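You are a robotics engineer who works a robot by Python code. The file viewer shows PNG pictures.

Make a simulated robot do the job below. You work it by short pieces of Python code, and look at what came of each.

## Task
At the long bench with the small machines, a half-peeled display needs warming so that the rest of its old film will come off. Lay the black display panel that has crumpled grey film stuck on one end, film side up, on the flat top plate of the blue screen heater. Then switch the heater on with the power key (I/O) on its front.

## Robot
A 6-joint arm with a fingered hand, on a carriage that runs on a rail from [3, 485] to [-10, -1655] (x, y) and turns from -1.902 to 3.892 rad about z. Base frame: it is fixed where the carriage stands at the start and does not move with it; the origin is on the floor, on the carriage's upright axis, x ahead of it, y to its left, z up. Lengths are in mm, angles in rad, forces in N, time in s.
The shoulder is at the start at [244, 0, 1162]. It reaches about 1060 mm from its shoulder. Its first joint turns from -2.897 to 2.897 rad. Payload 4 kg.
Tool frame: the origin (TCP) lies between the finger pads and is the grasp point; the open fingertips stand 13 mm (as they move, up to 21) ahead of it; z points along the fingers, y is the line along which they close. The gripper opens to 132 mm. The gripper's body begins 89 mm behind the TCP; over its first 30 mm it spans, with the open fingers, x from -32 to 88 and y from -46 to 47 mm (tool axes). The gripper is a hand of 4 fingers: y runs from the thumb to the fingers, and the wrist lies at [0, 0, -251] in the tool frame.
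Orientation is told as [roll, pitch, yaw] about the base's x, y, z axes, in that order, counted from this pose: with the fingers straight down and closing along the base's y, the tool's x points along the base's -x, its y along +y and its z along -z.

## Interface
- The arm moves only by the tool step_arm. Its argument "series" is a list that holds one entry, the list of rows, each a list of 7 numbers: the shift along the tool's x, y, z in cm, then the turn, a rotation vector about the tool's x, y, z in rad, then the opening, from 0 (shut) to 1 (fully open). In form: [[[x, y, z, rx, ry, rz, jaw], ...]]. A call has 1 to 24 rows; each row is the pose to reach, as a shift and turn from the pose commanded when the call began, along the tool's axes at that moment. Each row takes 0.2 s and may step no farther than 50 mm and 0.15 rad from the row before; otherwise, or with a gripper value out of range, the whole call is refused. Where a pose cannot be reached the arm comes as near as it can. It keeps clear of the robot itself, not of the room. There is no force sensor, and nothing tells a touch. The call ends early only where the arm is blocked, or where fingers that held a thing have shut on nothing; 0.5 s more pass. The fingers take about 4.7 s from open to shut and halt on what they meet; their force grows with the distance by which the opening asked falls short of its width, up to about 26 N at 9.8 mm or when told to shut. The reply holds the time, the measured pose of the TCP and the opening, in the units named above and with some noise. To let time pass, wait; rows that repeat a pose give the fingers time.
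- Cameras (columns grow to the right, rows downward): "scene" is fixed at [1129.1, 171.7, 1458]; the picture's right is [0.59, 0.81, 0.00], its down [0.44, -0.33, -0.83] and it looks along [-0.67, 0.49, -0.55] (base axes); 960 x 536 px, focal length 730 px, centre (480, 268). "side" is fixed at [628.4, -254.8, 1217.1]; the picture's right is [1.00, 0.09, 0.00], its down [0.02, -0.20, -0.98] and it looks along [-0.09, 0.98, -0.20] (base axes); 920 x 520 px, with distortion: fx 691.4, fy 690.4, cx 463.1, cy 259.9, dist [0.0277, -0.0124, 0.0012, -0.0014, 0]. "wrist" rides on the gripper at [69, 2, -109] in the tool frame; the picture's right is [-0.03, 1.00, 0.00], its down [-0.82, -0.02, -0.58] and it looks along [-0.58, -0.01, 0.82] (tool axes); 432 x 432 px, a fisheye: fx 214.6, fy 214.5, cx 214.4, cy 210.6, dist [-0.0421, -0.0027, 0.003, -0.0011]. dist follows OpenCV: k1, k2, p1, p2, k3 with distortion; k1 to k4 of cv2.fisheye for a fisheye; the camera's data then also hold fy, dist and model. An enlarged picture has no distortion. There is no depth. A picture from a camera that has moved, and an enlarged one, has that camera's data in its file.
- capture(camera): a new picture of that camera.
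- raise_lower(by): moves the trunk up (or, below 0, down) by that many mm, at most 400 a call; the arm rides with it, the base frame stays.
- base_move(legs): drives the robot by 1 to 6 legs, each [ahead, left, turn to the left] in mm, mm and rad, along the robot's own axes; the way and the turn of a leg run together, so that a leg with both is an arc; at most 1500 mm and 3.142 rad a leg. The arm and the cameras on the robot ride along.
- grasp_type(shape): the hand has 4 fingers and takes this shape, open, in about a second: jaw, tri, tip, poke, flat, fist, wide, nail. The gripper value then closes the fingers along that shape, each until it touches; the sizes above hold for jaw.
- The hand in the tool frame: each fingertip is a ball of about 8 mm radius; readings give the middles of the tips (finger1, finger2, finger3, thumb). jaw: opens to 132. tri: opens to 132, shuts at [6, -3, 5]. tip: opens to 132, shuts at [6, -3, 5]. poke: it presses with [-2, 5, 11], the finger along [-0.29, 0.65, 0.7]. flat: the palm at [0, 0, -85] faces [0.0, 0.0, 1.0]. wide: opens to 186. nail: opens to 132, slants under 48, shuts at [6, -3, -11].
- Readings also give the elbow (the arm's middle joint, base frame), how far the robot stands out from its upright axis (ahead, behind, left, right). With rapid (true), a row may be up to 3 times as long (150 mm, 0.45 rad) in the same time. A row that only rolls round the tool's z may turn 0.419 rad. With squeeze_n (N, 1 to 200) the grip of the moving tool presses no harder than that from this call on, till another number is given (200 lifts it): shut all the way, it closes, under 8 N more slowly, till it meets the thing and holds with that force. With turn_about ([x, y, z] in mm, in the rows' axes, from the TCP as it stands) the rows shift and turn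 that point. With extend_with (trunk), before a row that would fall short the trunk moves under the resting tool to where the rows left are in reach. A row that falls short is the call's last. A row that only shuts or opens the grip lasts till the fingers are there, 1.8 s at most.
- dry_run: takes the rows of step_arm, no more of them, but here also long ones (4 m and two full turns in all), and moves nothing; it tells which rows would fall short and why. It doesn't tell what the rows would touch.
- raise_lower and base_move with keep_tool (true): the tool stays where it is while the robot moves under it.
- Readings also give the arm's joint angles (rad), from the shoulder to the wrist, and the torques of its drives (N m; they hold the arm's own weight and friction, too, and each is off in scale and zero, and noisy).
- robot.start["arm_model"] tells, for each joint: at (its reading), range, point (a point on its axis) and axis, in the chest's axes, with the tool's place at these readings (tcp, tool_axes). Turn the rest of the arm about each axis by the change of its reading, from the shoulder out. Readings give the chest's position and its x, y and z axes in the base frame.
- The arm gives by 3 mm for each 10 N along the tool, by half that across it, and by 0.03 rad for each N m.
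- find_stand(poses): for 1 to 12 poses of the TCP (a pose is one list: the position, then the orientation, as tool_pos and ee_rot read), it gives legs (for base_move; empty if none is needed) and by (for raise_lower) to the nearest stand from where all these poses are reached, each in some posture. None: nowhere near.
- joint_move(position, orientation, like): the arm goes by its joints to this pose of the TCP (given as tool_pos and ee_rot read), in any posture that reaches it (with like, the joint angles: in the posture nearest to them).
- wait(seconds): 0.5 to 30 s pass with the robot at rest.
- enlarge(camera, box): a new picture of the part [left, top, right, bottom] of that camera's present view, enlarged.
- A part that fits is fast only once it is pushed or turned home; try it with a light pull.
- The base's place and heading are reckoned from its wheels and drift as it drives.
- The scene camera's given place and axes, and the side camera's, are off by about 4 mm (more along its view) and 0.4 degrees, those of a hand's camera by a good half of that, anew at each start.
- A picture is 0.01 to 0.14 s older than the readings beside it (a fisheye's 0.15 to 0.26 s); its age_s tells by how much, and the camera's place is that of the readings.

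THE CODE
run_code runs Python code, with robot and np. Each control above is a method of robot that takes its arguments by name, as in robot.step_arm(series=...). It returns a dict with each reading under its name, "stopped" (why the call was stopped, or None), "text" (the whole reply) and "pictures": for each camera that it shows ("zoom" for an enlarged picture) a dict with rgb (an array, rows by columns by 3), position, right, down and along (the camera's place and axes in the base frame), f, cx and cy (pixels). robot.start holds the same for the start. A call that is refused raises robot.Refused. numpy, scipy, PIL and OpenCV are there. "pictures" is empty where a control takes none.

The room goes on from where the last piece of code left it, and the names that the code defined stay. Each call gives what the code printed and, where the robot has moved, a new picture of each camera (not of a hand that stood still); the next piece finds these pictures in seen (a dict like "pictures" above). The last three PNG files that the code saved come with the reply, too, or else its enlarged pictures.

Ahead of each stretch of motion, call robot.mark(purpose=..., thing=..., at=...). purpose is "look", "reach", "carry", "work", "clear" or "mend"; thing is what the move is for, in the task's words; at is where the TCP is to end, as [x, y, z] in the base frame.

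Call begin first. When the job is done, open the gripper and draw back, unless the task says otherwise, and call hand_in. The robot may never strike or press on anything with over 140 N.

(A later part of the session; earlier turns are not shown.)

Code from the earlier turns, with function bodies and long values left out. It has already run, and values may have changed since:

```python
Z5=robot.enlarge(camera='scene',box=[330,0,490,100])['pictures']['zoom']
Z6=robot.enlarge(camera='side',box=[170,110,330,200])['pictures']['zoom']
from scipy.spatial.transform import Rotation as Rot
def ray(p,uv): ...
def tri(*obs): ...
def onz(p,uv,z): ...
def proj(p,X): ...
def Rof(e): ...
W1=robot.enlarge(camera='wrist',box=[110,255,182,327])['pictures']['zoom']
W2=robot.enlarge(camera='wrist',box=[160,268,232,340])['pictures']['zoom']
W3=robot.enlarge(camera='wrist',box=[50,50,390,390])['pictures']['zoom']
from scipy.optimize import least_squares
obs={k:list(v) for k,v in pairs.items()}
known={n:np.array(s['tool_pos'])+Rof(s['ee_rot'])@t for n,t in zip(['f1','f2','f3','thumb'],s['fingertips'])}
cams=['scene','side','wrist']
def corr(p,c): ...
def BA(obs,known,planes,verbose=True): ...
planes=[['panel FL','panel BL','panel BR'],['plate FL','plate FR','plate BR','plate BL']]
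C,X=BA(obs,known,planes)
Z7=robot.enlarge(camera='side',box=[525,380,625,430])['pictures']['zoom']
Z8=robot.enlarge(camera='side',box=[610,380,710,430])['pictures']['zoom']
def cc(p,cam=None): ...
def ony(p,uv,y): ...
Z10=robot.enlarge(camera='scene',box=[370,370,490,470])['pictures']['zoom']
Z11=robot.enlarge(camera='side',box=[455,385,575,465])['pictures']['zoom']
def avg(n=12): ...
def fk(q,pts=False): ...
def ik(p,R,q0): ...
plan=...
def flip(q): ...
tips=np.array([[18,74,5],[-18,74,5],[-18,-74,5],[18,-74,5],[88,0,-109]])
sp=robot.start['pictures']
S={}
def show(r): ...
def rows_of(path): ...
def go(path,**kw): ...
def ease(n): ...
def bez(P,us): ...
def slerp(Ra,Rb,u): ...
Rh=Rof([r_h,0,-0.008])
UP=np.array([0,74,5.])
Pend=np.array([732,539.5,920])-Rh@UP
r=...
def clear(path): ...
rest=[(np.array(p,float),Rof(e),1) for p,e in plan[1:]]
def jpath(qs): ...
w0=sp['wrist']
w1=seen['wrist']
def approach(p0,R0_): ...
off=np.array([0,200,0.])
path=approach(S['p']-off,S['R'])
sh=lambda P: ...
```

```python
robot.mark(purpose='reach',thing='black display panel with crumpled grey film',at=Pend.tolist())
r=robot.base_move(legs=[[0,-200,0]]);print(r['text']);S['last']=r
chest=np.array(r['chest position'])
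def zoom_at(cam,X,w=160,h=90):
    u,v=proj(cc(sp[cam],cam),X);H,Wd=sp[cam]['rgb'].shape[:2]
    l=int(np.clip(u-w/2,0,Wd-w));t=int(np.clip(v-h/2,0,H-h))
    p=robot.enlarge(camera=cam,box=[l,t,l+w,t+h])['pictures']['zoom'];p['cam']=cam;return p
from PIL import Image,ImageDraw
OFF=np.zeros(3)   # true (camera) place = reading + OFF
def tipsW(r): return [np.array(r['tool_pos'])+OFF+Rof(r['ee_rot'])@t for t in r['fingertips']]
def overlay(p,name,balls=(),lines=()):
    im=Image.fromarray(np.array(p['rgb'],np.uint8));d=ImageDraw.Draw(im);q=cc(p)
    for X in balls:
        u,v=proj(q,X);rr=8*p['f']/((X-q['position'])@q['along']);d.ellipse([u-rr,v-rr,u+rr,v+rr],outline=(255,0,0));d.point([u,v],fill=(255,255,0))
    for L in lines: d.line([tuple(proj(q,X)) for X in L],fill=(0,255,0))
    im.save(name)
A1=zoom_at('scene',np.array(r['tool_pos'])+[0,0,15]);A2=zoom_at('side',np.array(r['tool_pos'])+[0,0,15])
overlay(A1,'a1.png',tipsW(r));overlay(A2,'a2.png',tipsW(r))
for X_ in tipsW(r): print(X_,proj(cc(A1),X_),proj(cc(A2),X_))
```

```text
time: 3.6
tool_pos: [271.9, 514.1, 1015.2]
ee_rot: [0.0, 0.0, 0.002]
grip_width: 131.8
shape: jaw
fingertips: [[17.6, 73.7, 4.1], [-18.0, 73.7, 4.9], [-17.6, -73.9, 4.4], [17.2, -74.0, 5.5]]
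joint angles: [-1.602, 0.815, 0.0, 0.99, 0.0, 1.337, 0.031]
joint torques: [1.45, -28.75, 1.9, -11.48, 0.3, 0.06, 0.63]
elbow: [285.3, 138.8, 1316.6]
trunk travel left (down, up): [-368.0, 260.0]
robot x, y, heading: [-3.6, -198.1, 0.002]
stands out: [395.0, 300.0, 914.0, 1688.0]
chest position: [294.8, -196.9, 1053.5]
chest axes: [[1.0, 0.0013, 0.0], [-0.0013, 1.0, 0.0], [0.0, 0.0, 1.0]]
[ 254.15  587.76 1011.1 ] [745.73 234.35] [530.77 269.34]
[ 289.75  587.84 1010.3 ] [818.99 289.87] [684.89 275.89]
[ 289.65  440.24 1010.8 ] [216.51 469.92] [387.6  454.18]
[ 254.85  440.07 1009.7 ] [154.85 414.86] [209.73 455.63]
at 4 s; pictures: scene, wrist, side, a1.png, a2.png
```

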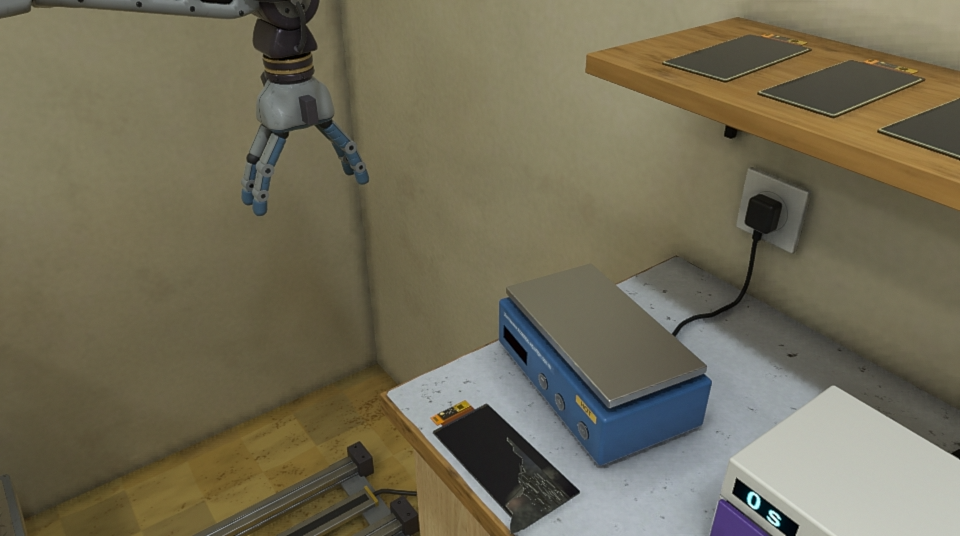

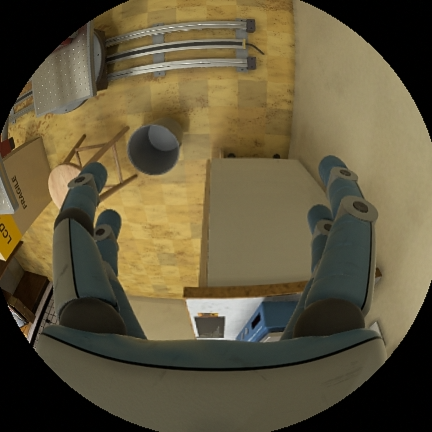

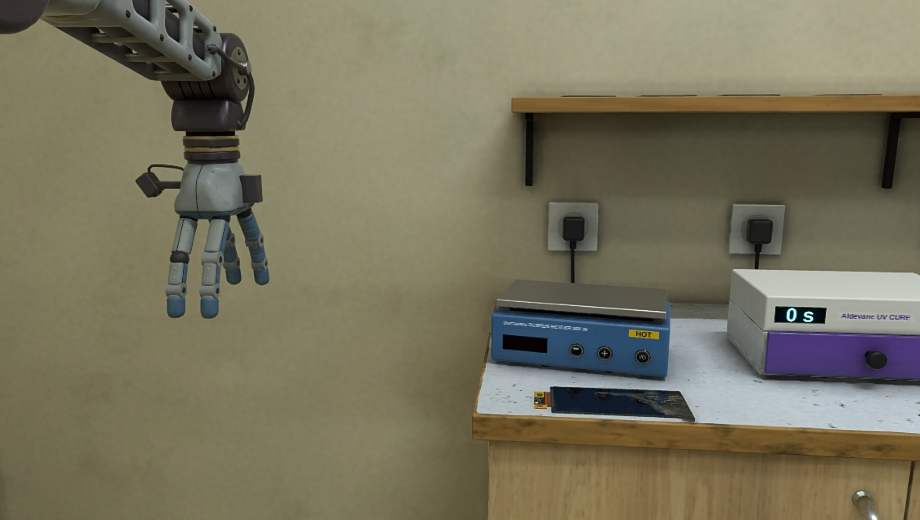

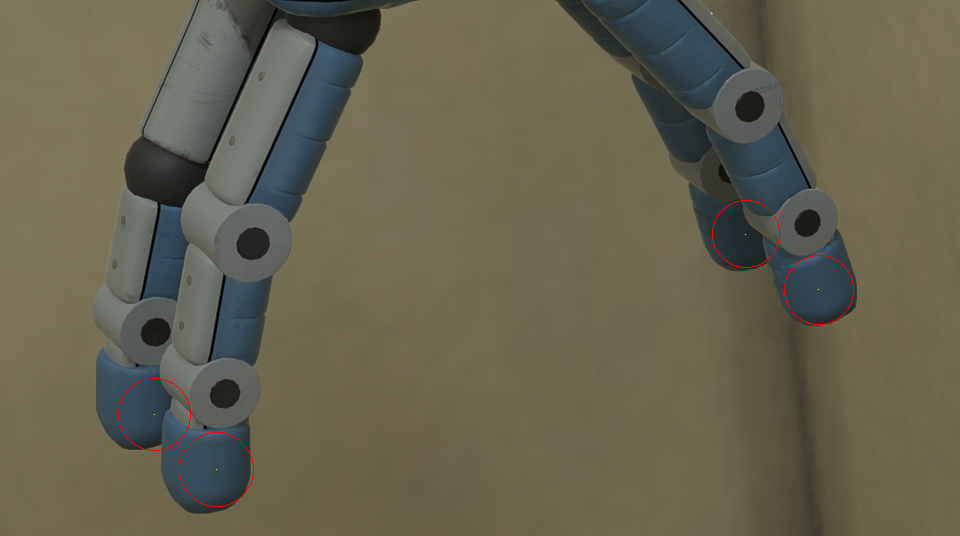

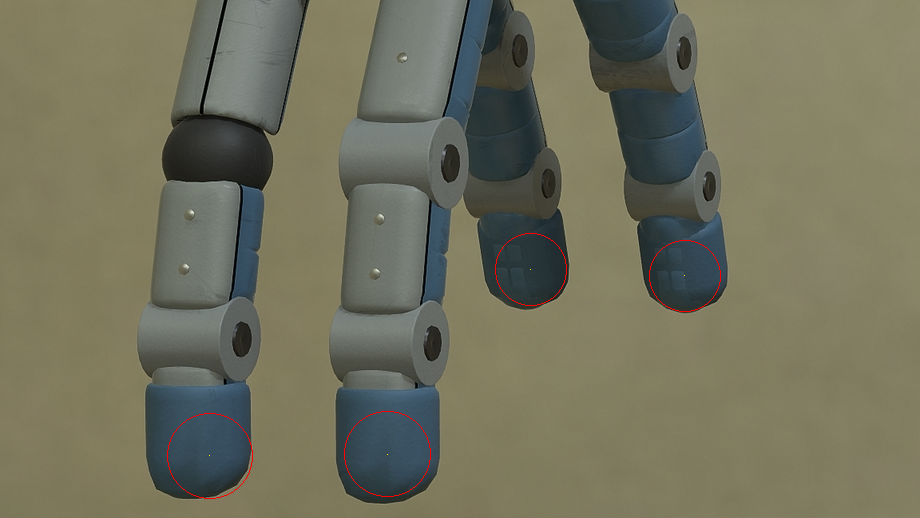

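```python
S['p']=np.array([272.1,514.2,1015.7]);S['R']=Rof([0,0,0.0013])
path=approach(S['p'],S['R'])
t=robot.dry_run(series=[rows_of(path)])['text'];print(t)
if t.startswith('every'):
    robot.mark(purpose='reach',thing='black display panel with crumpled grey film',at=Pend.tolist())
    r=go(path)
    FB=np.array(robot.start['fingertips'])-tips[:4]
    def tipsW(r): return [np.array(r['tool_pos'])+OFF+Rof(r['ee_rot'])@t for t in np.array(r['fingertips'])-FB]
    A1=zoom_at('scene',[732,510,910],200,112);A2=zoom_at('side',[732,480,880],240,135)
    overlay(A1,'a1.png',tipsW(r));overlay(A2,'a2.png',tipsW(r))
    for X_ in tipsW(r): print(X_,proj(cc(A1),X_),proj(cc(A2),X_))
```

```text
every row is in reach
fingertips at the last pose, as now bent (base frame): [[714.0, 539.0, 920.0], [750.0, 538.0, 920.0], [749.0, 422.0, 829.0], [713.0, 422.0, 829.0]]
stopped None
time 8.0
tool_pos [731.6, 477.6, 878.0]
ee_rot [0.665, 0.0, -0.008]
grip_width 131.8
fingertips [[17.6, 73.7, 4.1], [-18.0, 73.7, 4.9], [-17.6, -73.9, 4.4], [17.2, -74.0, 5.5]]
joint angles [-0.871, 0.915, 0.0, 1.33, 0.89, 0.531, -1.396]
joint torques [2.03, -29.67, 1.89, -9.99, 0.85, -0.1, 0.64]
chest position [294.0, -198.6, 1053.2]
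cmd [731.51 478.1  878.39] err [ 0.09 -0.5  -0.39]
[714.09 539.06 919.73] [536.24 127.75] [383.39  57.58]
[750.09 538.77 919.73] [645.9  226.97] [501.95  61.65]
[749.16 422.31 828.4 ] [196.18 789.26] [542.47 532.57]
[713.16 422.6  828.4 ] [100.15 670.62] [408.23 525.65]
at 8 s; pictures: scene, wrist, side, a1.png, a2.png
```

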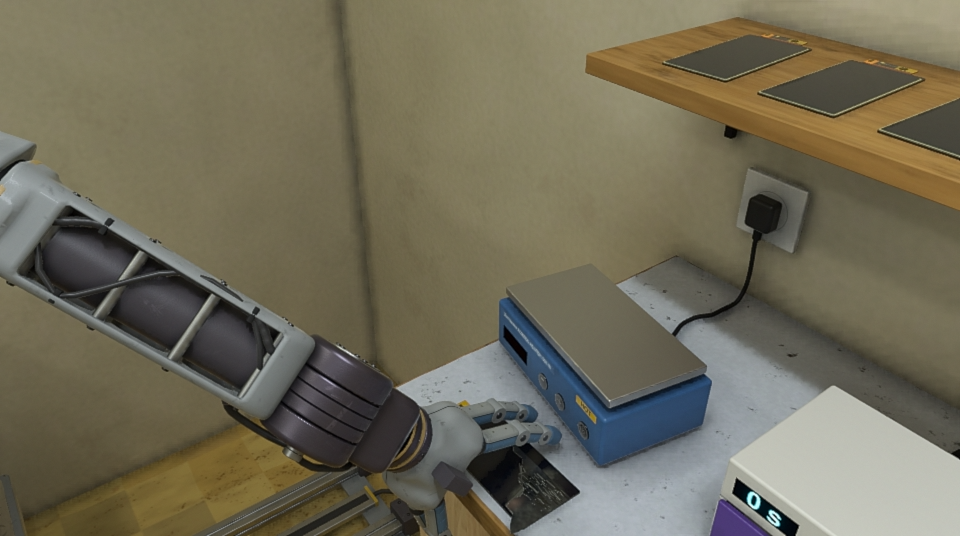

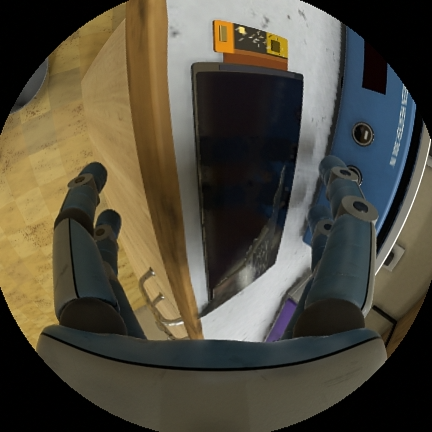

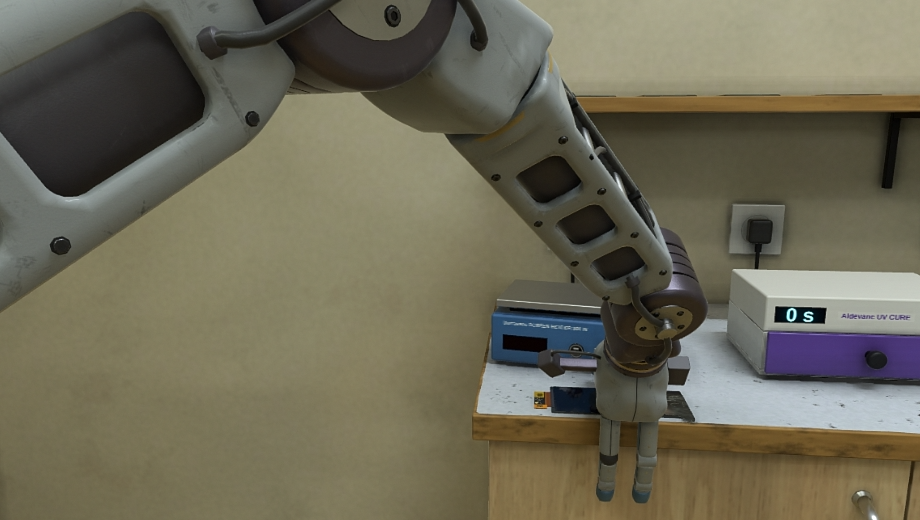

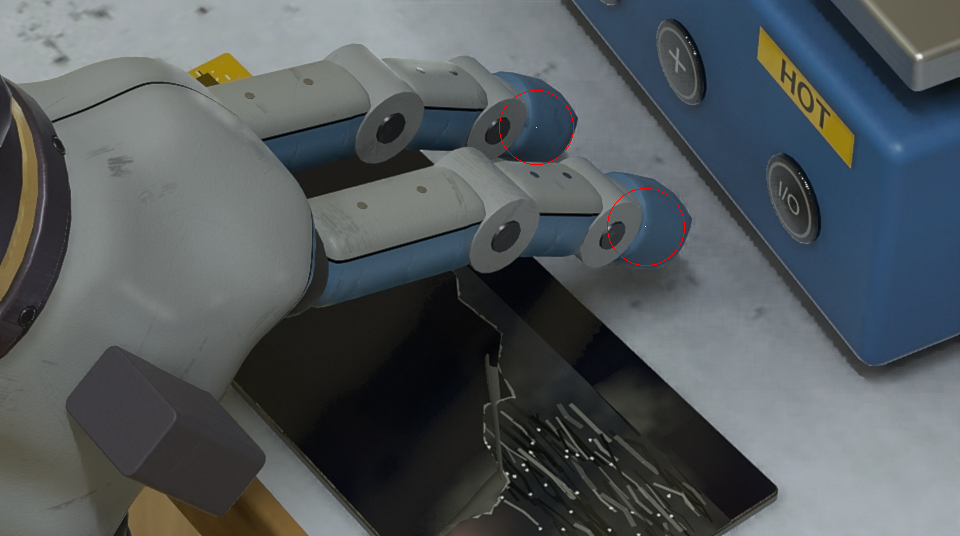

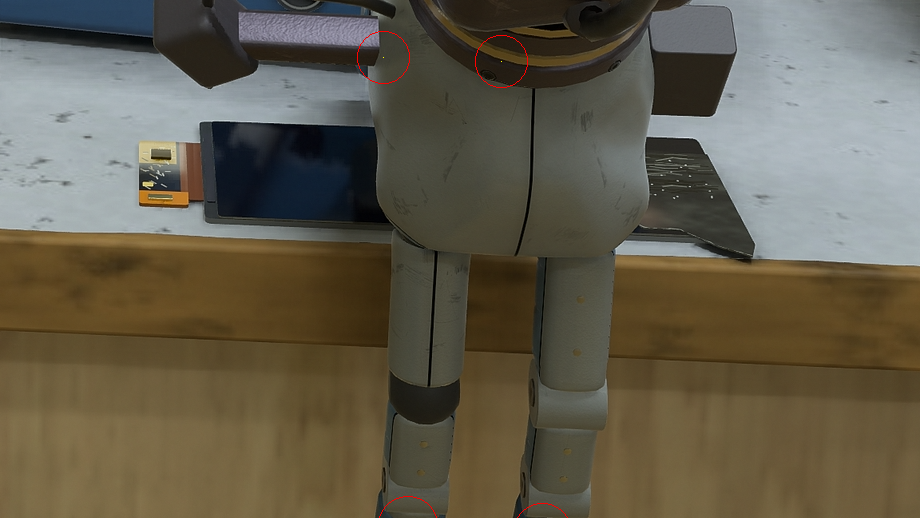

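```python
def wz(box):
    p=robot.enlarge(camera='wrist',box=box)['pictures']['zoom'];p['cam']='wrist';return p
def big(p,name,balls=(),lines=(),k=2):
    q=dict(p);q['rgb']=np.array(Image.fromarray(np.array(p['rgb'],np.uint8)).resize((p['rgb'].shape[1]*k,p['rgb'].shape[0]*k),Image.LANCZOS))
    q['f']=p['f']*k;q['cx']=p['cx']*k;q['cy']=p['cy']*k
    if 'fy' in p: q['fy']=p['fy']*k
    overlay(q,name,balls,lines);return q
pan=np.array([[657.1,455.6,902.3],[657.7,526.5,902.3],[807.1,525.4,902.3],[806.5,454.6,902.3]])
Ls=[list(pan)+[pan[0]],[[640,441,900],[900,441,900]],[[640,441,872],[900,441,872]]]
B1=big(wz([170,10,320,160]),'b1.png',tipsW(r),Ls)
B2=big(wz([240,110,400,290]),'b2.png',tipsW(r),Ls)
B3=big(wz([60,150,240,330]),'b3.png',tipsW(r),Ls)
print(B1['position'],B2['position'],B3['position'],np.array(r['tool_pos'])+Rof(r['ee_rot'])@[69,2,-109])
```

```text
[662.9 411.1 964.2] [662.9 411.1 964.2] [662.9 411.1 964.2] [662.08 412.47 965.01]
at 8 s; pictures: b1.png, b2.png, b3.png
```

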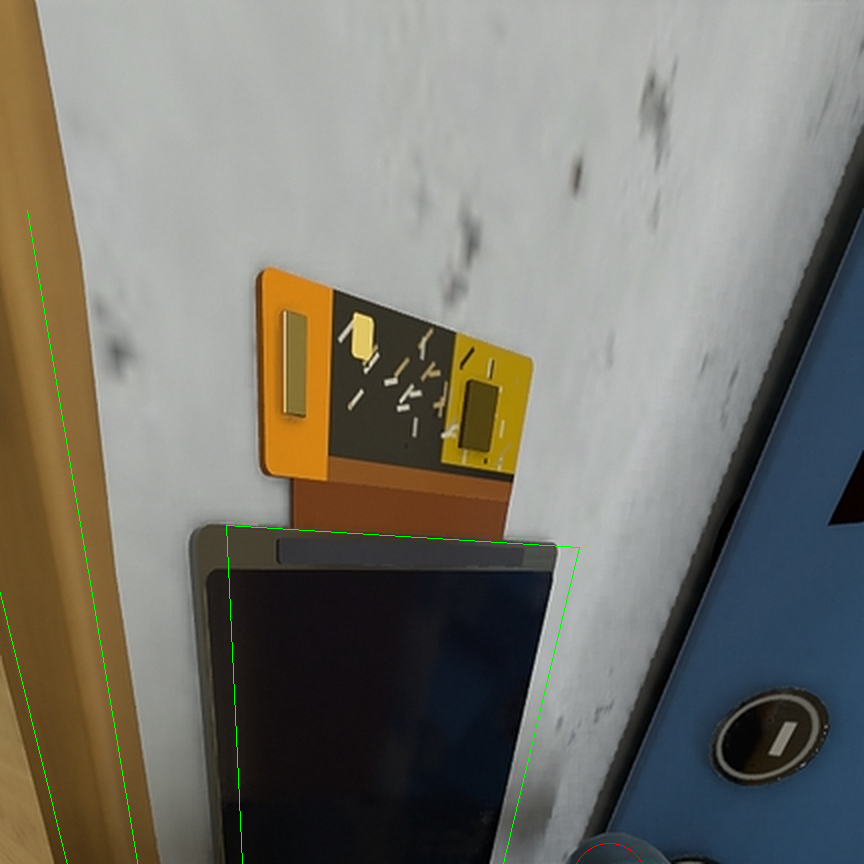

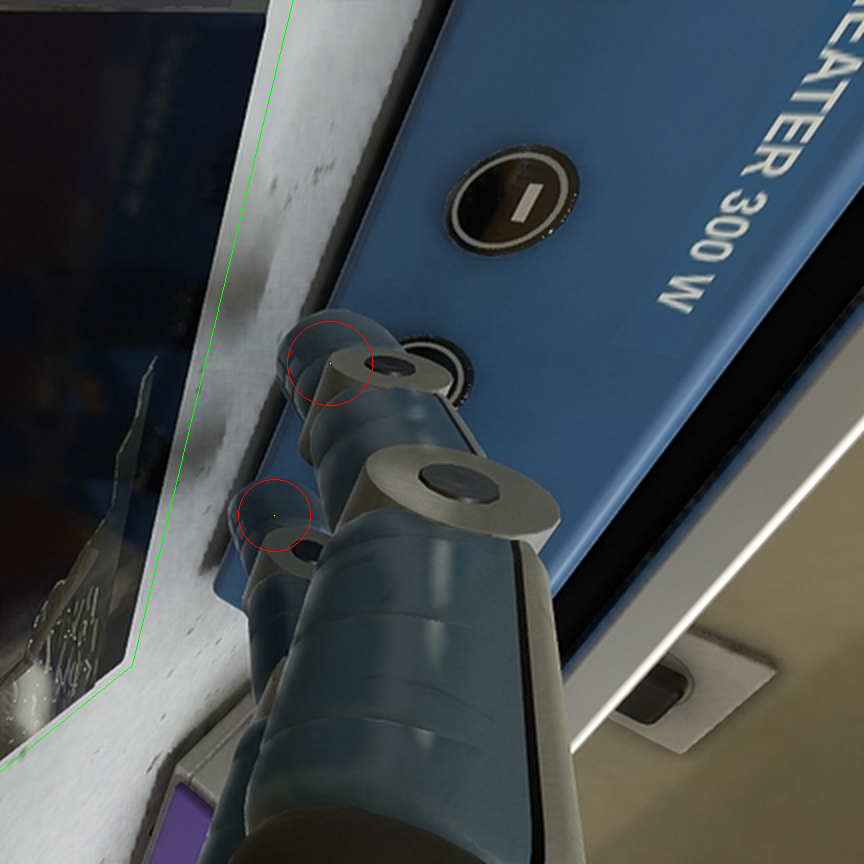

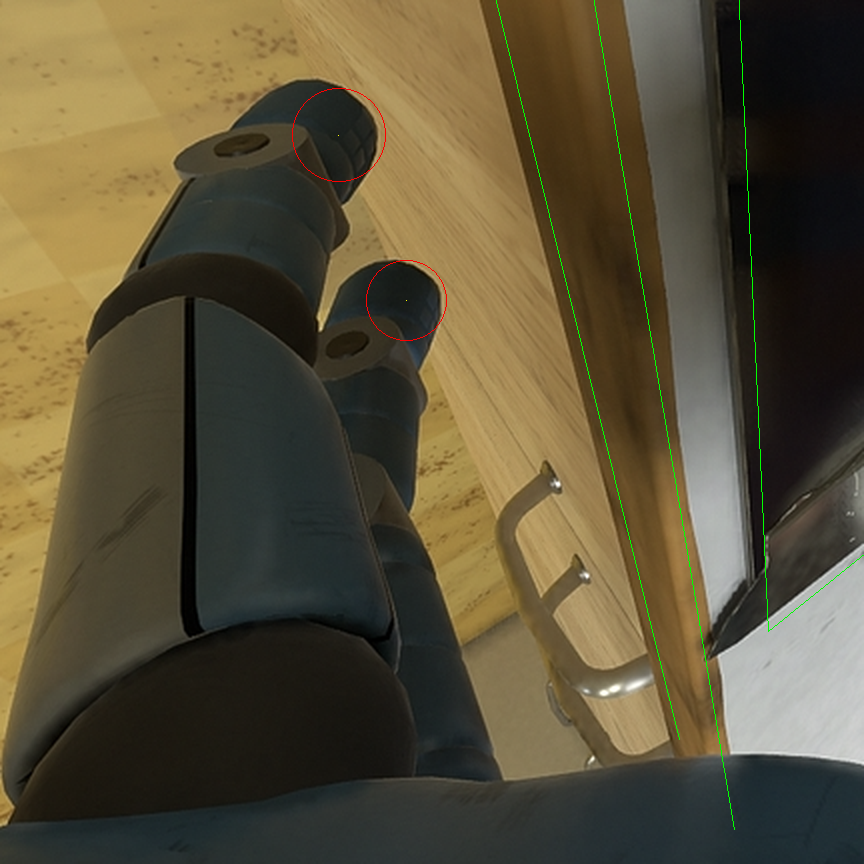

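```python
M1=zoom_at('scene',[271.9,514.1,1030.2]);M2=zoom_at('side',[271.9,514.1,1030.2])
poses=[(np.array([235.7,709.8,1125.4]),Rof([0,0,0.0005])),(np.array([272.0,513.9,1015.3]),Rof([0,0,0.0015])),(np.array([731.8,477.4,878.0]),Rof([0.664,0,-0.008]))]
Mw=Rof([0,0,0.0005]).T@np.array([W1['right'],W1['down'],W1['along']]).T
Mw2=poses[2][1].T@np.array([B1['right'],B1['down'],B1['along']]).T;print(Rot.from_matrix(Mw.T@Mw2).as_rotvec()*57.3)
Mw=Rot.from_matrix((Mw+Mw2)/2).as_matrix()
for p in (W1,W2): p['pose']=0
for p in (B1,B2,B3): p['pose']=2
obs2={k:list(v) for k,v in obs.items() if k not in known}
for k,o in {'panel FL':(B1,(197,523)),'panel BL':(B1,(559,543)),'chip':(B1,(481,416)),'flexFL':(B1,(261,266)),'minus':(B2,(511,202)),'film tip':(B2,(155,357)),'panel BR':(B2,(122,655)),'film FR':(B3,(708,658))}.items(): obs2[k].append(o)
kn=[(0,Z5,-1,{'f2P':(724,180),'f2D':(760,292),'f1D':(683,261),'f3P':(339,259),'f3D':(307,393),'thD':(234,357)}),
(0,Z6,-1,{'f2P':(650,200),'f2D':(668,319),'f1P':(514,198),'f1D':(534,318),'f3P':(475,219),'f3D':(461,362),'thD':(306,361)}),
(1,M1,-1,{'f2P':(749,106),'f2D':(807,223),'f3P':(253,243),'f3D':(224,394),'thD':(155,332)}),
(1,M2,-1,{'f2P':(684,53),'f2D':(709,186),'f1P':(520,51),'f1D':(548,184),'f3P':(450,163),'f3D':(433,343),'thD':(242,340)}),
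(2,A1,-1,{'f1P':(390,128),'f1D':(497,131),'f2P':(506,236),'f2D':(612,235)}),
(2,B2,1,{'f1D':(390,365),'f1P':(458,483)}),(2,B3,1,{'thD':(241,145),'f3D':(347,345)})]
ends=[(0,Z6,{'th':490,'f3':491,'f2':430,'f1':429}),(1,M2,{'th':499,'f3':503,'f2':312,'f1':309})]
sg={'f1':(1,1),'f2':(-1,1),'f3':(-1,-1),'th':(1,-1)}
names=list(obs2)
sig={'scene':[3,3,6]+[.005]*3,'side':[3,3,6]+[.005]*3,'wrist':[1.7,1.7,3]+[.003]*3}
def wcam(p,P,R):
    q=dict(p);q['position']=P+R@[69,2,-109];q['right'],q['down'],q['along']=(R@Mw).T;return q
def res(x,v=False):
    Cc=x[:18].reshape(3,6);od=x[18:21];dp=x[21:39].reshape(3,6);g=x[39:45];Xs=x[45:].reshape(-1,3);rr=[]
    for i,c in enumerate(cams): rr+=list(Cc[i]/sig[c])
    rr+=list(od/[2,3,.003])+list((dp/[.5,.5,.5,.001,.001,.001]).ravel())
    PP=[]
    for i,(P,R) in enumerate(poses):
        P=P+dp[i,:3];R=Rot.from_rotvec(dp[i,3:]).as_matrix()@R
        if i: Rz=Rot.from_rotvec([0,0,od[2]]).as_matrix();P=Rz@(P-[0,-200,0])+[od[0],od[1]-200,0];R=Rz@R
        PP.append((P,R))
    def cam(p): return corr(wcam(p,*PP[p['pose']]) if p['cam']=='wrist' else p,Cc[cams.index(p['cam'])])
    def add(p,P,uv,s=.4):
        q=cam(p);sp_=max(1.0,s*p['f']/np.linalg.norm(P-q['position']));e=(proj(q,P)-uv);rr.extend(e/sp_);return e.round(1).tolist()
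    for n,P in zip(names,Xs):
        e=[add(p,P,uv) for p,uv in obs2[n]]
        if v: print(n,P,e)
    for i,p,face,dd in kn:
        for k,uv in dd.items():
            sx,sy=sg[k[:2]];w,y,z=g[:3] if k[2]=='D' else g[3:]
            e=add(p,PP[i][0]+PP[i][1]@[18*sx+face*w,sy*y,z],uv,.3)
            if v: print(i,p['cam'],k,e,end='; ')
    for i,p,dd in ends:
        for k,vv in dd.items():
            sx,sy=sg[k];rr.append((proj(cam(p),PP[i][0]+PP[i][1]@[18*sx,74*sy,13.2])[1]-vv)/3)
    for pl in planes:
        z=np.array([Xs[names.index(n)][2] for n in pl]);rr+=list((z-z.mean())/0.4)
    if v: print();print('hand now',PP[2][0],PP[2][0]-poses[2][0],'odo',od*[1,1,57.3],'g',g);print(Cc*[1,1,1,57.3,57.3,57.3])
    return np.array(rr)
x0=np.r_[np.array([C[c] for c in cams]).ravel(),np.zeros(21),[10,75,-15,11,68,-45],np.array([X[n] for n in names]).ravel()]
so=least_squares(res,x0,x_scale='jac',max_nfev=15);print(so.cost,len(so.fun)-len(so.x));res(so.x,True);
```

```text
[ 0.03  0.17 -0.1 ]
55.6800632281184 127
panel FL [656.08 456.76 900.12] [[-1.6, -0.7], [1.0, 1.7], [0.5, 0.2], [2.5, 0.1]]
panel BL [656.69 527.9  900.23] [[0.2, -0.4], [-0.2, 0.7], [-0.2, -0.0], [0.0, 0.3]]
panel BR [805.78 526.45 900.15] [[1.5, 0.5], [-2.2, 2.0], [-0.9, -0.4], [1.5, 1.6]]
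film tip [710.62 512.95 901.62] [[-0.9, -0.1], [0.8, 0.1], [0.6, -0.5], [0.8, 0.2]]
film FR [803.49 443.19 900.85] [[-0.3, 0.6], [0.6, -1.4], [-0.7, -0.2], [-0.0, -1.2]]
chip [644.37 500.99 900.86] [[0.3, 0.1], [0.0, 1.0], [-0.1, 0.5], [0.5, -0.3]]
flexFL [637.68 466.13 899.71] [[-1.0, 0.1], [-0.1, 0.2], [0.1, -0.3], [1.3, 0.5]]
IO [767.85 561.55 928.22] [[-0.0, -0.4], [0.3, 0.3]]
plus [723.71 570.26 928.69] [[-0.1, -1.0], [0.6, 0.8]]
minus [689.74 576.65 929.02] [[-0.2, 0.0], [0.9, -0.8], [-0.4, -0.8]]
plate FL [589.72 605.63 984.52] [[0.0, -0.6], [0.8, 0.1], [-0.2, -0.9]]
plate FR [793.25 566.17 984.2 ] [[-0.5, 1.2], [-0.7, -1.1], [0.8, 0.8]]
plate BR [815.49 677.87 984.33] [[0.0, 1.6], [-1.1, -1.0], [0.3, 0.6]]
plate BL [611.07 717.91 984.4 ] [[-0.3, -0.2], [0.4, -0.1], [0.1, -0.4]]
0 scene f2P [-0.7, -0.0]; 0 scene f2D [-0.6, -0.0]; 0 scene f1D [0.7, 0.1]; 0 scene f3P [-0.3, -0.6]; 0 scene f3D [-1.0, -0.1]; 0 scene thD [1.9, 0.4]; 0 side f2P [-1.4, -1.5]; 0 side f2D [-1.0, -0.0]; 0 side f1P [0.4, 0.4]; 0 side f1D [1.0, 0.6]; 0 side f3P [-0.5, -0.1]; 0 side f3D [-1.4, -0.3]; 0 side thD [2.7, 0.0]; 1 scene f2P [-0.3, 0.4]; 1 scene f2D [-0.8, -0.8]; 1 scene f3P [-0.4, 0.5]; 1 scene f3D [-1.0, -0.6]; 1 scene thD [2.2, 0.9]; 1 side f2P [-1.3, 0.2]; 1 side f2D [-1.8, 0.4]; 1 side f1P [1.6, 0.2]; 1 side f1D [1.4, -0.1]; 1 side f3P [-0.3, -0.5]; 1 side f3D [-2.8, 0.0]; 1 side thD [2.6, -0.6]; 2 scene f1P [2.5, 1.4]; 2 scene f1D [1.8, -0.4]; 2 scene f2P [-0.7, -0.4]; 2 scene f2D [-0.8, -1.8]; 2 wrist f1D [-1.1, 1.2]; 2 wrist f1P [0.1, -1.4]; 2 wrist thD [1.8, 1.6]; 2 wrist f3D [-4.3, -1.6]; 
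hand now [730.64 476.83 878.92] [-1.16 -0.57  0.92] odo [-0.38 -1.07  0.04] g [  8.86  70.07 -16.55   9.87  58.37 -48.48]
[[-1.1  -0.1   5.18  0.6   0.04  0.35]
 [-0.4   1.95  7.07 -0.02 -0.24  0.19]
 [ 1.02 -1.36  4.82 -0.11 -0.06  0.18]]
at 8 s; pictures: 080_zoom.png, 081_zoom.png
```

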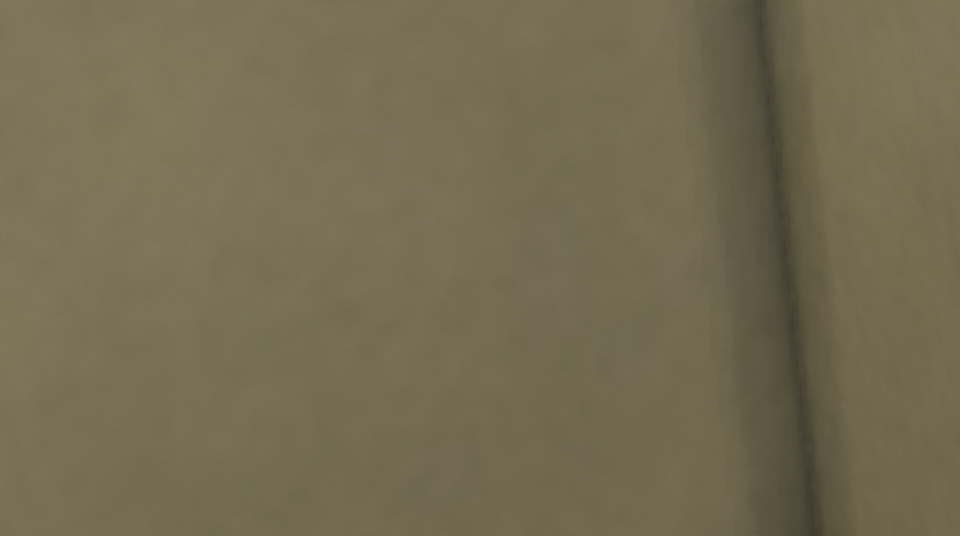

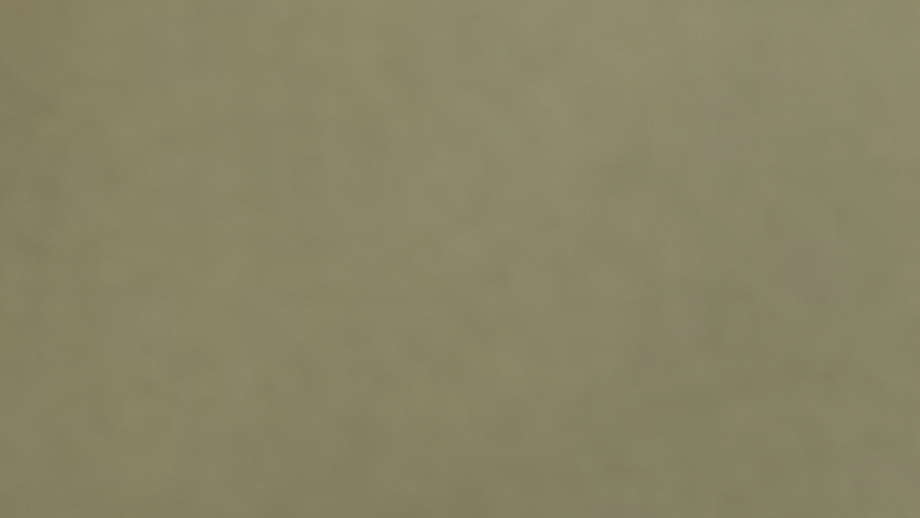

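```python
C=dict(zip(cams,so.x[:18].reshape(3,6)));X=dict(zip(names,so.x[45:].reshape(-1,3)))
OFF=np.array([-1.0,-0.7,0.6])
print('edge',[onz(cc(Z7),uv,897.6) for uv in [(20,386),(900,421)]],[onz(cc(Z8),uv,897.6) for uv in [(20,415),(900,449)]])
Phook=np.array([732,536,905.3])-Rh@UP
robot.mark(purpose='reach',thing='black display panel with crumpled grey film',at=Phook.tolist())
p0=S['p'].copy()
r=go([(p0+(Phook-p0)*u,Rh,1.0) for u in ease(4)])
A1=zoom_at('scene',[732,525,905],160,90);overlay(A1,'a1.png',tipsW(r))
B2=big(wz([270,130,370,250]),'b2.png')
```

```text
edge [array([630.18, 442.38, 897.6 ]), array([730.23, 441.48, 897.6 ])] [array([719.29, 442.62, 897.6 ]), array([816.9 , 441.99, 897.6 ])]
stopped None
time 9.2
tool_pos [731.9, 473.3, 864.8]
ee_rot [0.666, -0.002, -0.006]
grip_width 131.9
fingertips [[17.9, 74.4, 4.7], [-17.4, 74.7, 4.4], [-17.6, -73.9, 4.4], [17.2, -74.0, 5.5]]
joint angles [-0.867, 0.927, 0.0, 1.349, 0.937, 0.513, -1.454]
joint torques [2.43, -29.01, 1.72, -9.41, 0.57, -0.03, 0.61]
chest position [294.0, -198.6, 1053.2]
cmd [731.51 474.6  863.69] err [ 0.39 -1.3   1.11]
at 9 s; pictures: scene, wrist, side, a1.png, b2.png
```

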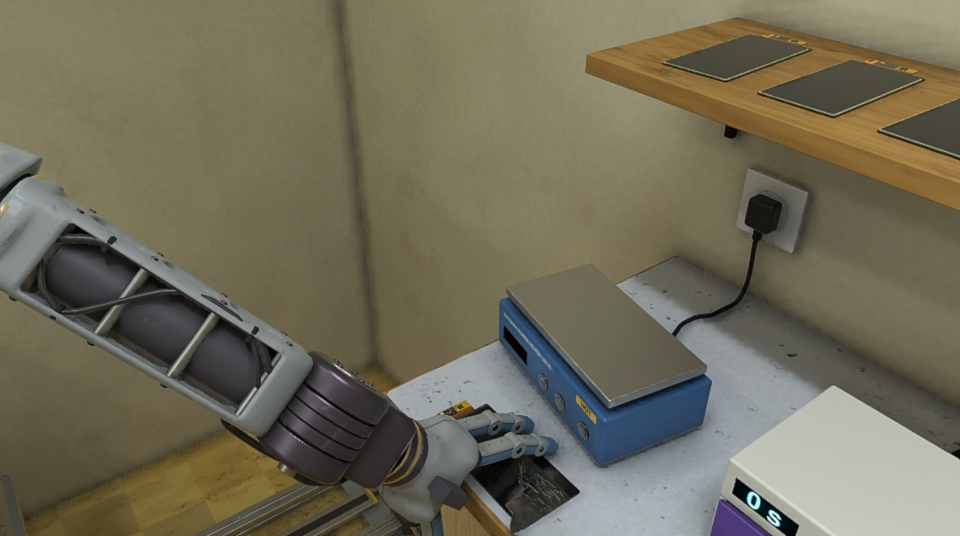

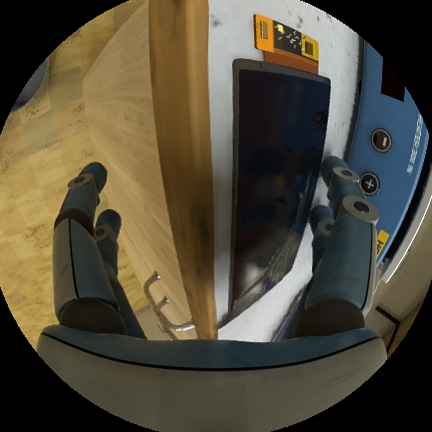

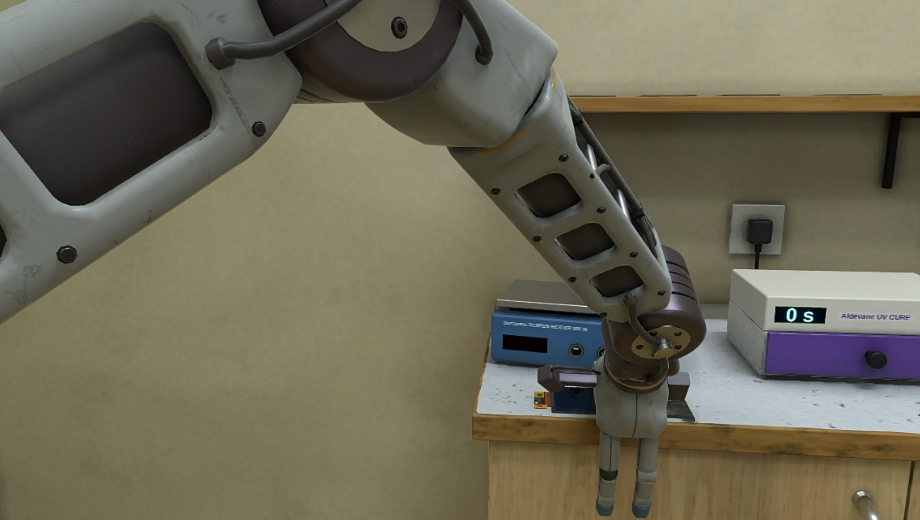

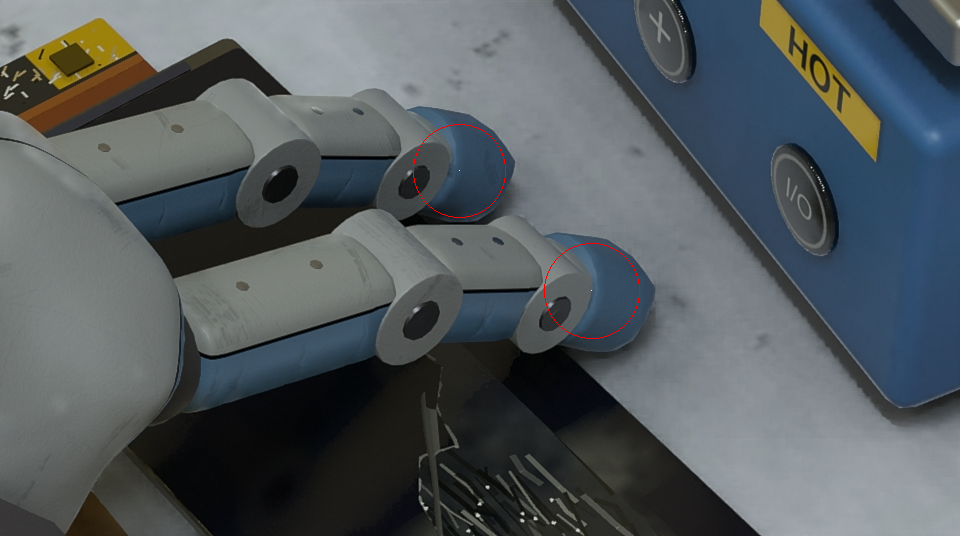

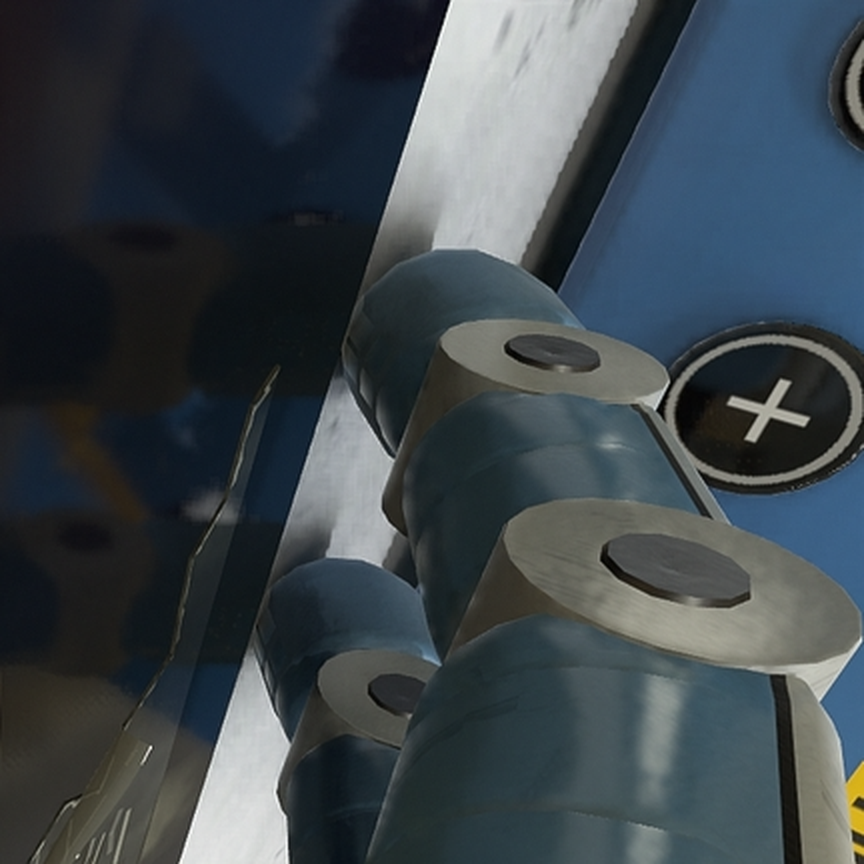

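```python
p0=S['p'].copy();Pd=p0+[0,-40,0]
robot.mark(purpose='work',thing='black display panel with crumpled grey film',at=Pd.tolist())
r=go([(p0+(Pd-p0)*u,Rh,1.0) for u in ease(8)])
A1=zoom_at('scene',[732,455,902],200,112);overlay(A1,'a1.png',tipsW(r))
A2=zoom_at('side',[728,450,902],200,112);overlay(A2,'a2.png')
B2=big(wz([170,20,380,350]),'b2.png')
```

```text
stopped None
time 11.2
tool_pos [731.6, 432.5, 864.2]
ee_rot [0.668, -0.002, -0.006]
grip_width 131.8
fingertips [[18.5, 74.1, 6.2], [-18.0, 74.1, 5.7], [-17.6, -73.9, 4.4], [17.2, -74.0, 5.5]]
joint angles [-0.827, 0.866, 0.0, 1.482, 1.052, 0.499, -1.614]
joint torques [2.34, -25.9, 1.77, -8.95, 0.31, -0.04, 0.67]
chest position [293.9, -198.7, 1053.2]
cmd [731.51 434.6  863.69] err [ 0.09 -2.1   0.51]
at 11 s; pictures: scene, wrist, side, a1.png, a2.png, b2.png
```

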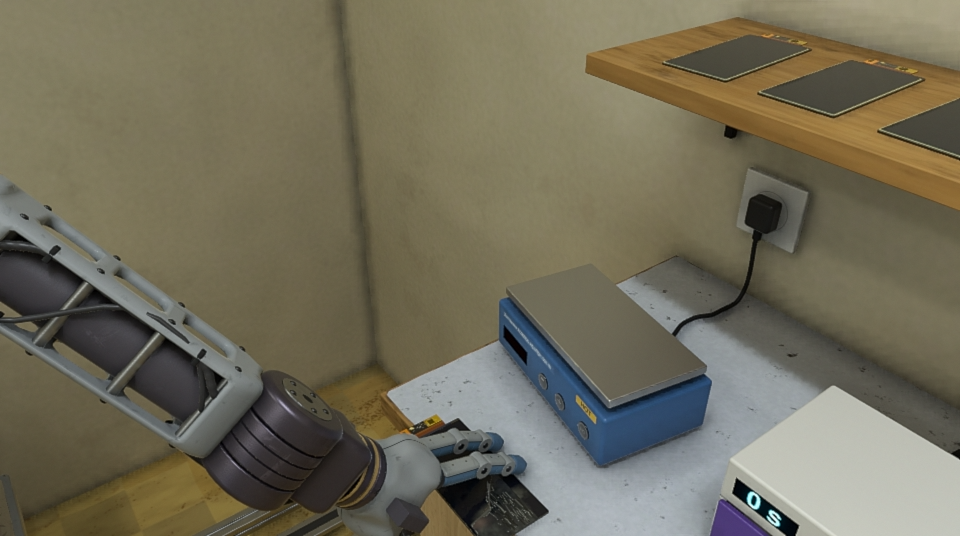

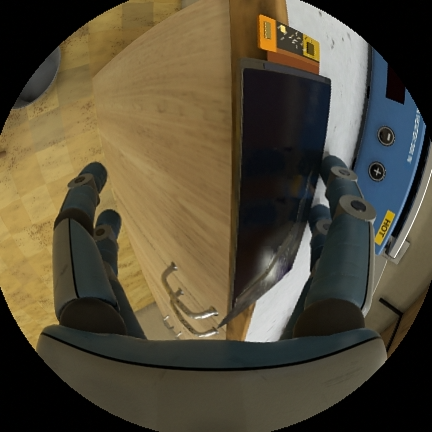

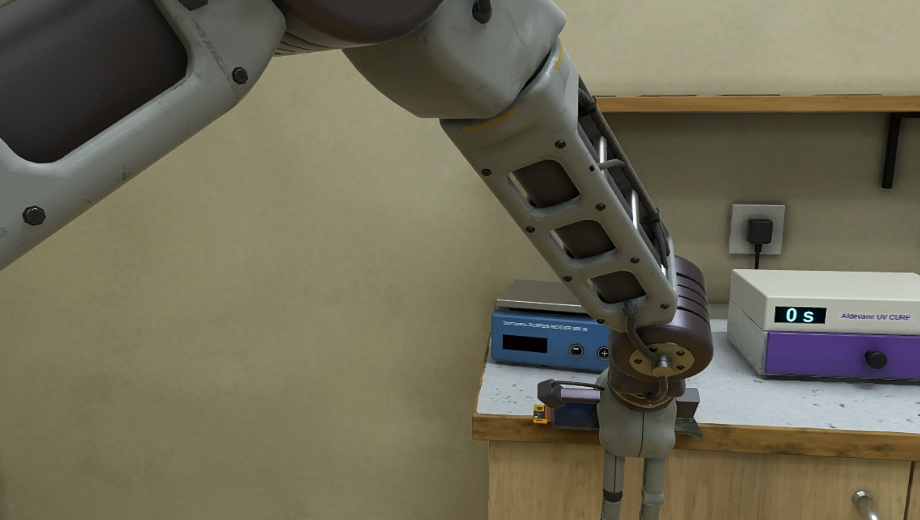

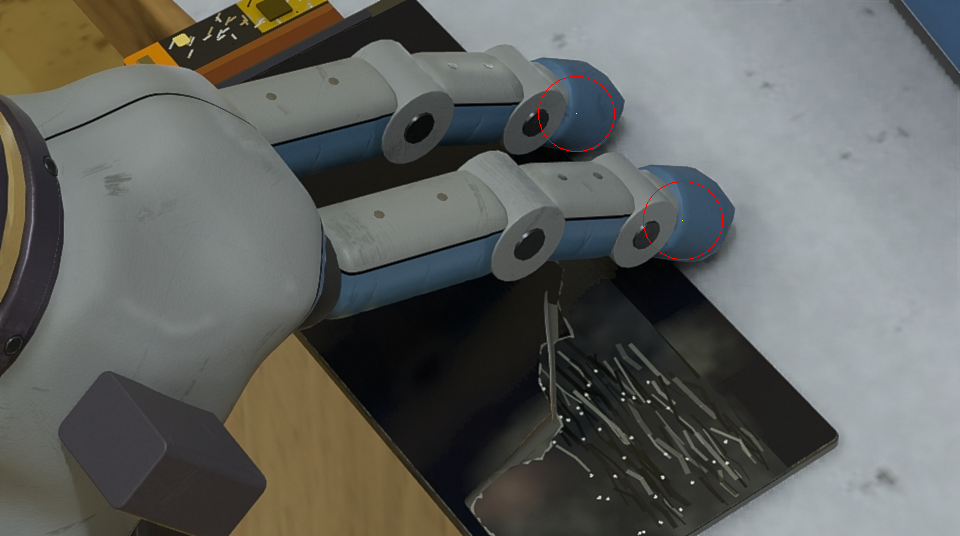

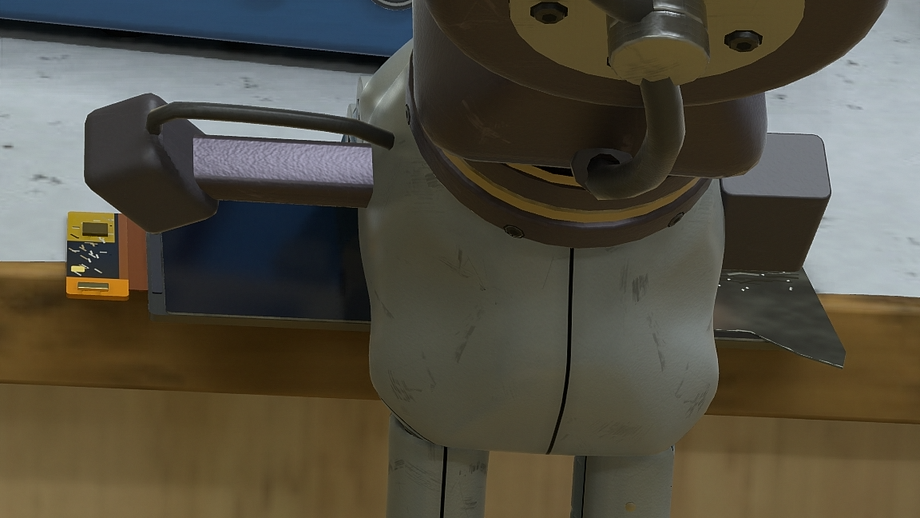

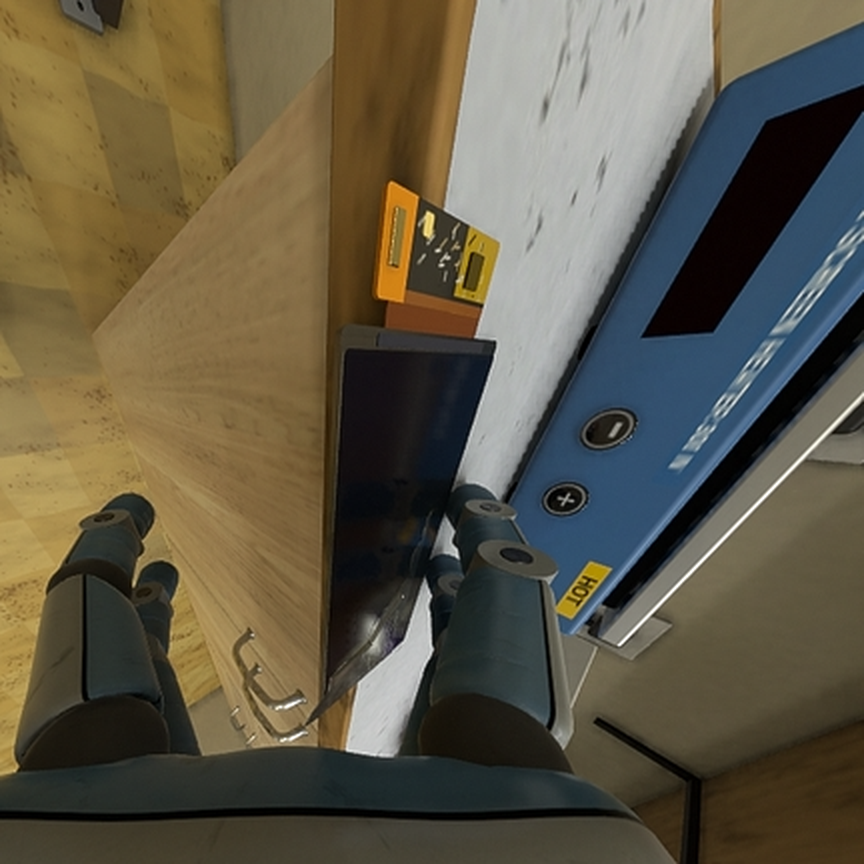

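```python
print('chip',tri((cc(A1),(272,7)),(cc(A2),(95,228)),(cc(B2),(474,272))),X['chip'])
print('FL',tri((cc(A2),(149,312)),(cc(B2),(340,325))),onz(cc(A2),(149,312),900.15),X['panel FL'])
print('film FR',tri((cc(A2),(843,365)),(cc(B2),(306,726))),onz(cc(A2),(843,365),900.85),X['film FR'])
print('BR',onz(cc(A1),(839,435),900.15),tri((cc(A1),(839,435)),(cc(B2),(402,638))),X['panel BR'])
print('pad',tri((cc(A1),(181,41)),(cc(A2),(78,269)),(cc(B2),(428,224))),tri((cc(Z10),(544,234)),(cc(Z11),(601,115))))
A3=zoom_at('scene',[790,460,902],160,90);overlay(A3,'a1.png')
```

```text
chip (array([643.99, 462.6 , 901.58]), [0.1, 0.4, 0.5]) [644.37 500.99 900.86]
FL (array([655.54, 417.63, 901.27]), [0.7, 0.7]) [655.02 420.64 900.15] [656.08 456.76 900.12]
film FR (array([801.76, 402.83, 902.71]), [0.5, 0.5]) [802.47 405.65 900.85] [803.49 443.19 900.85]
BR [804.47 487.59 900.15] (array([805.54, 486.33, 901.21]), [0.6, 0.6]) [805.78 526.45 900.15]
pad (array([639.61, 441.65, 900.43]), [0.1, 0.2, 0.3]) (array([640.63, 479.18, 900.39]), [0.1, 0.1])
at 11 s; pictures: a1.png
```

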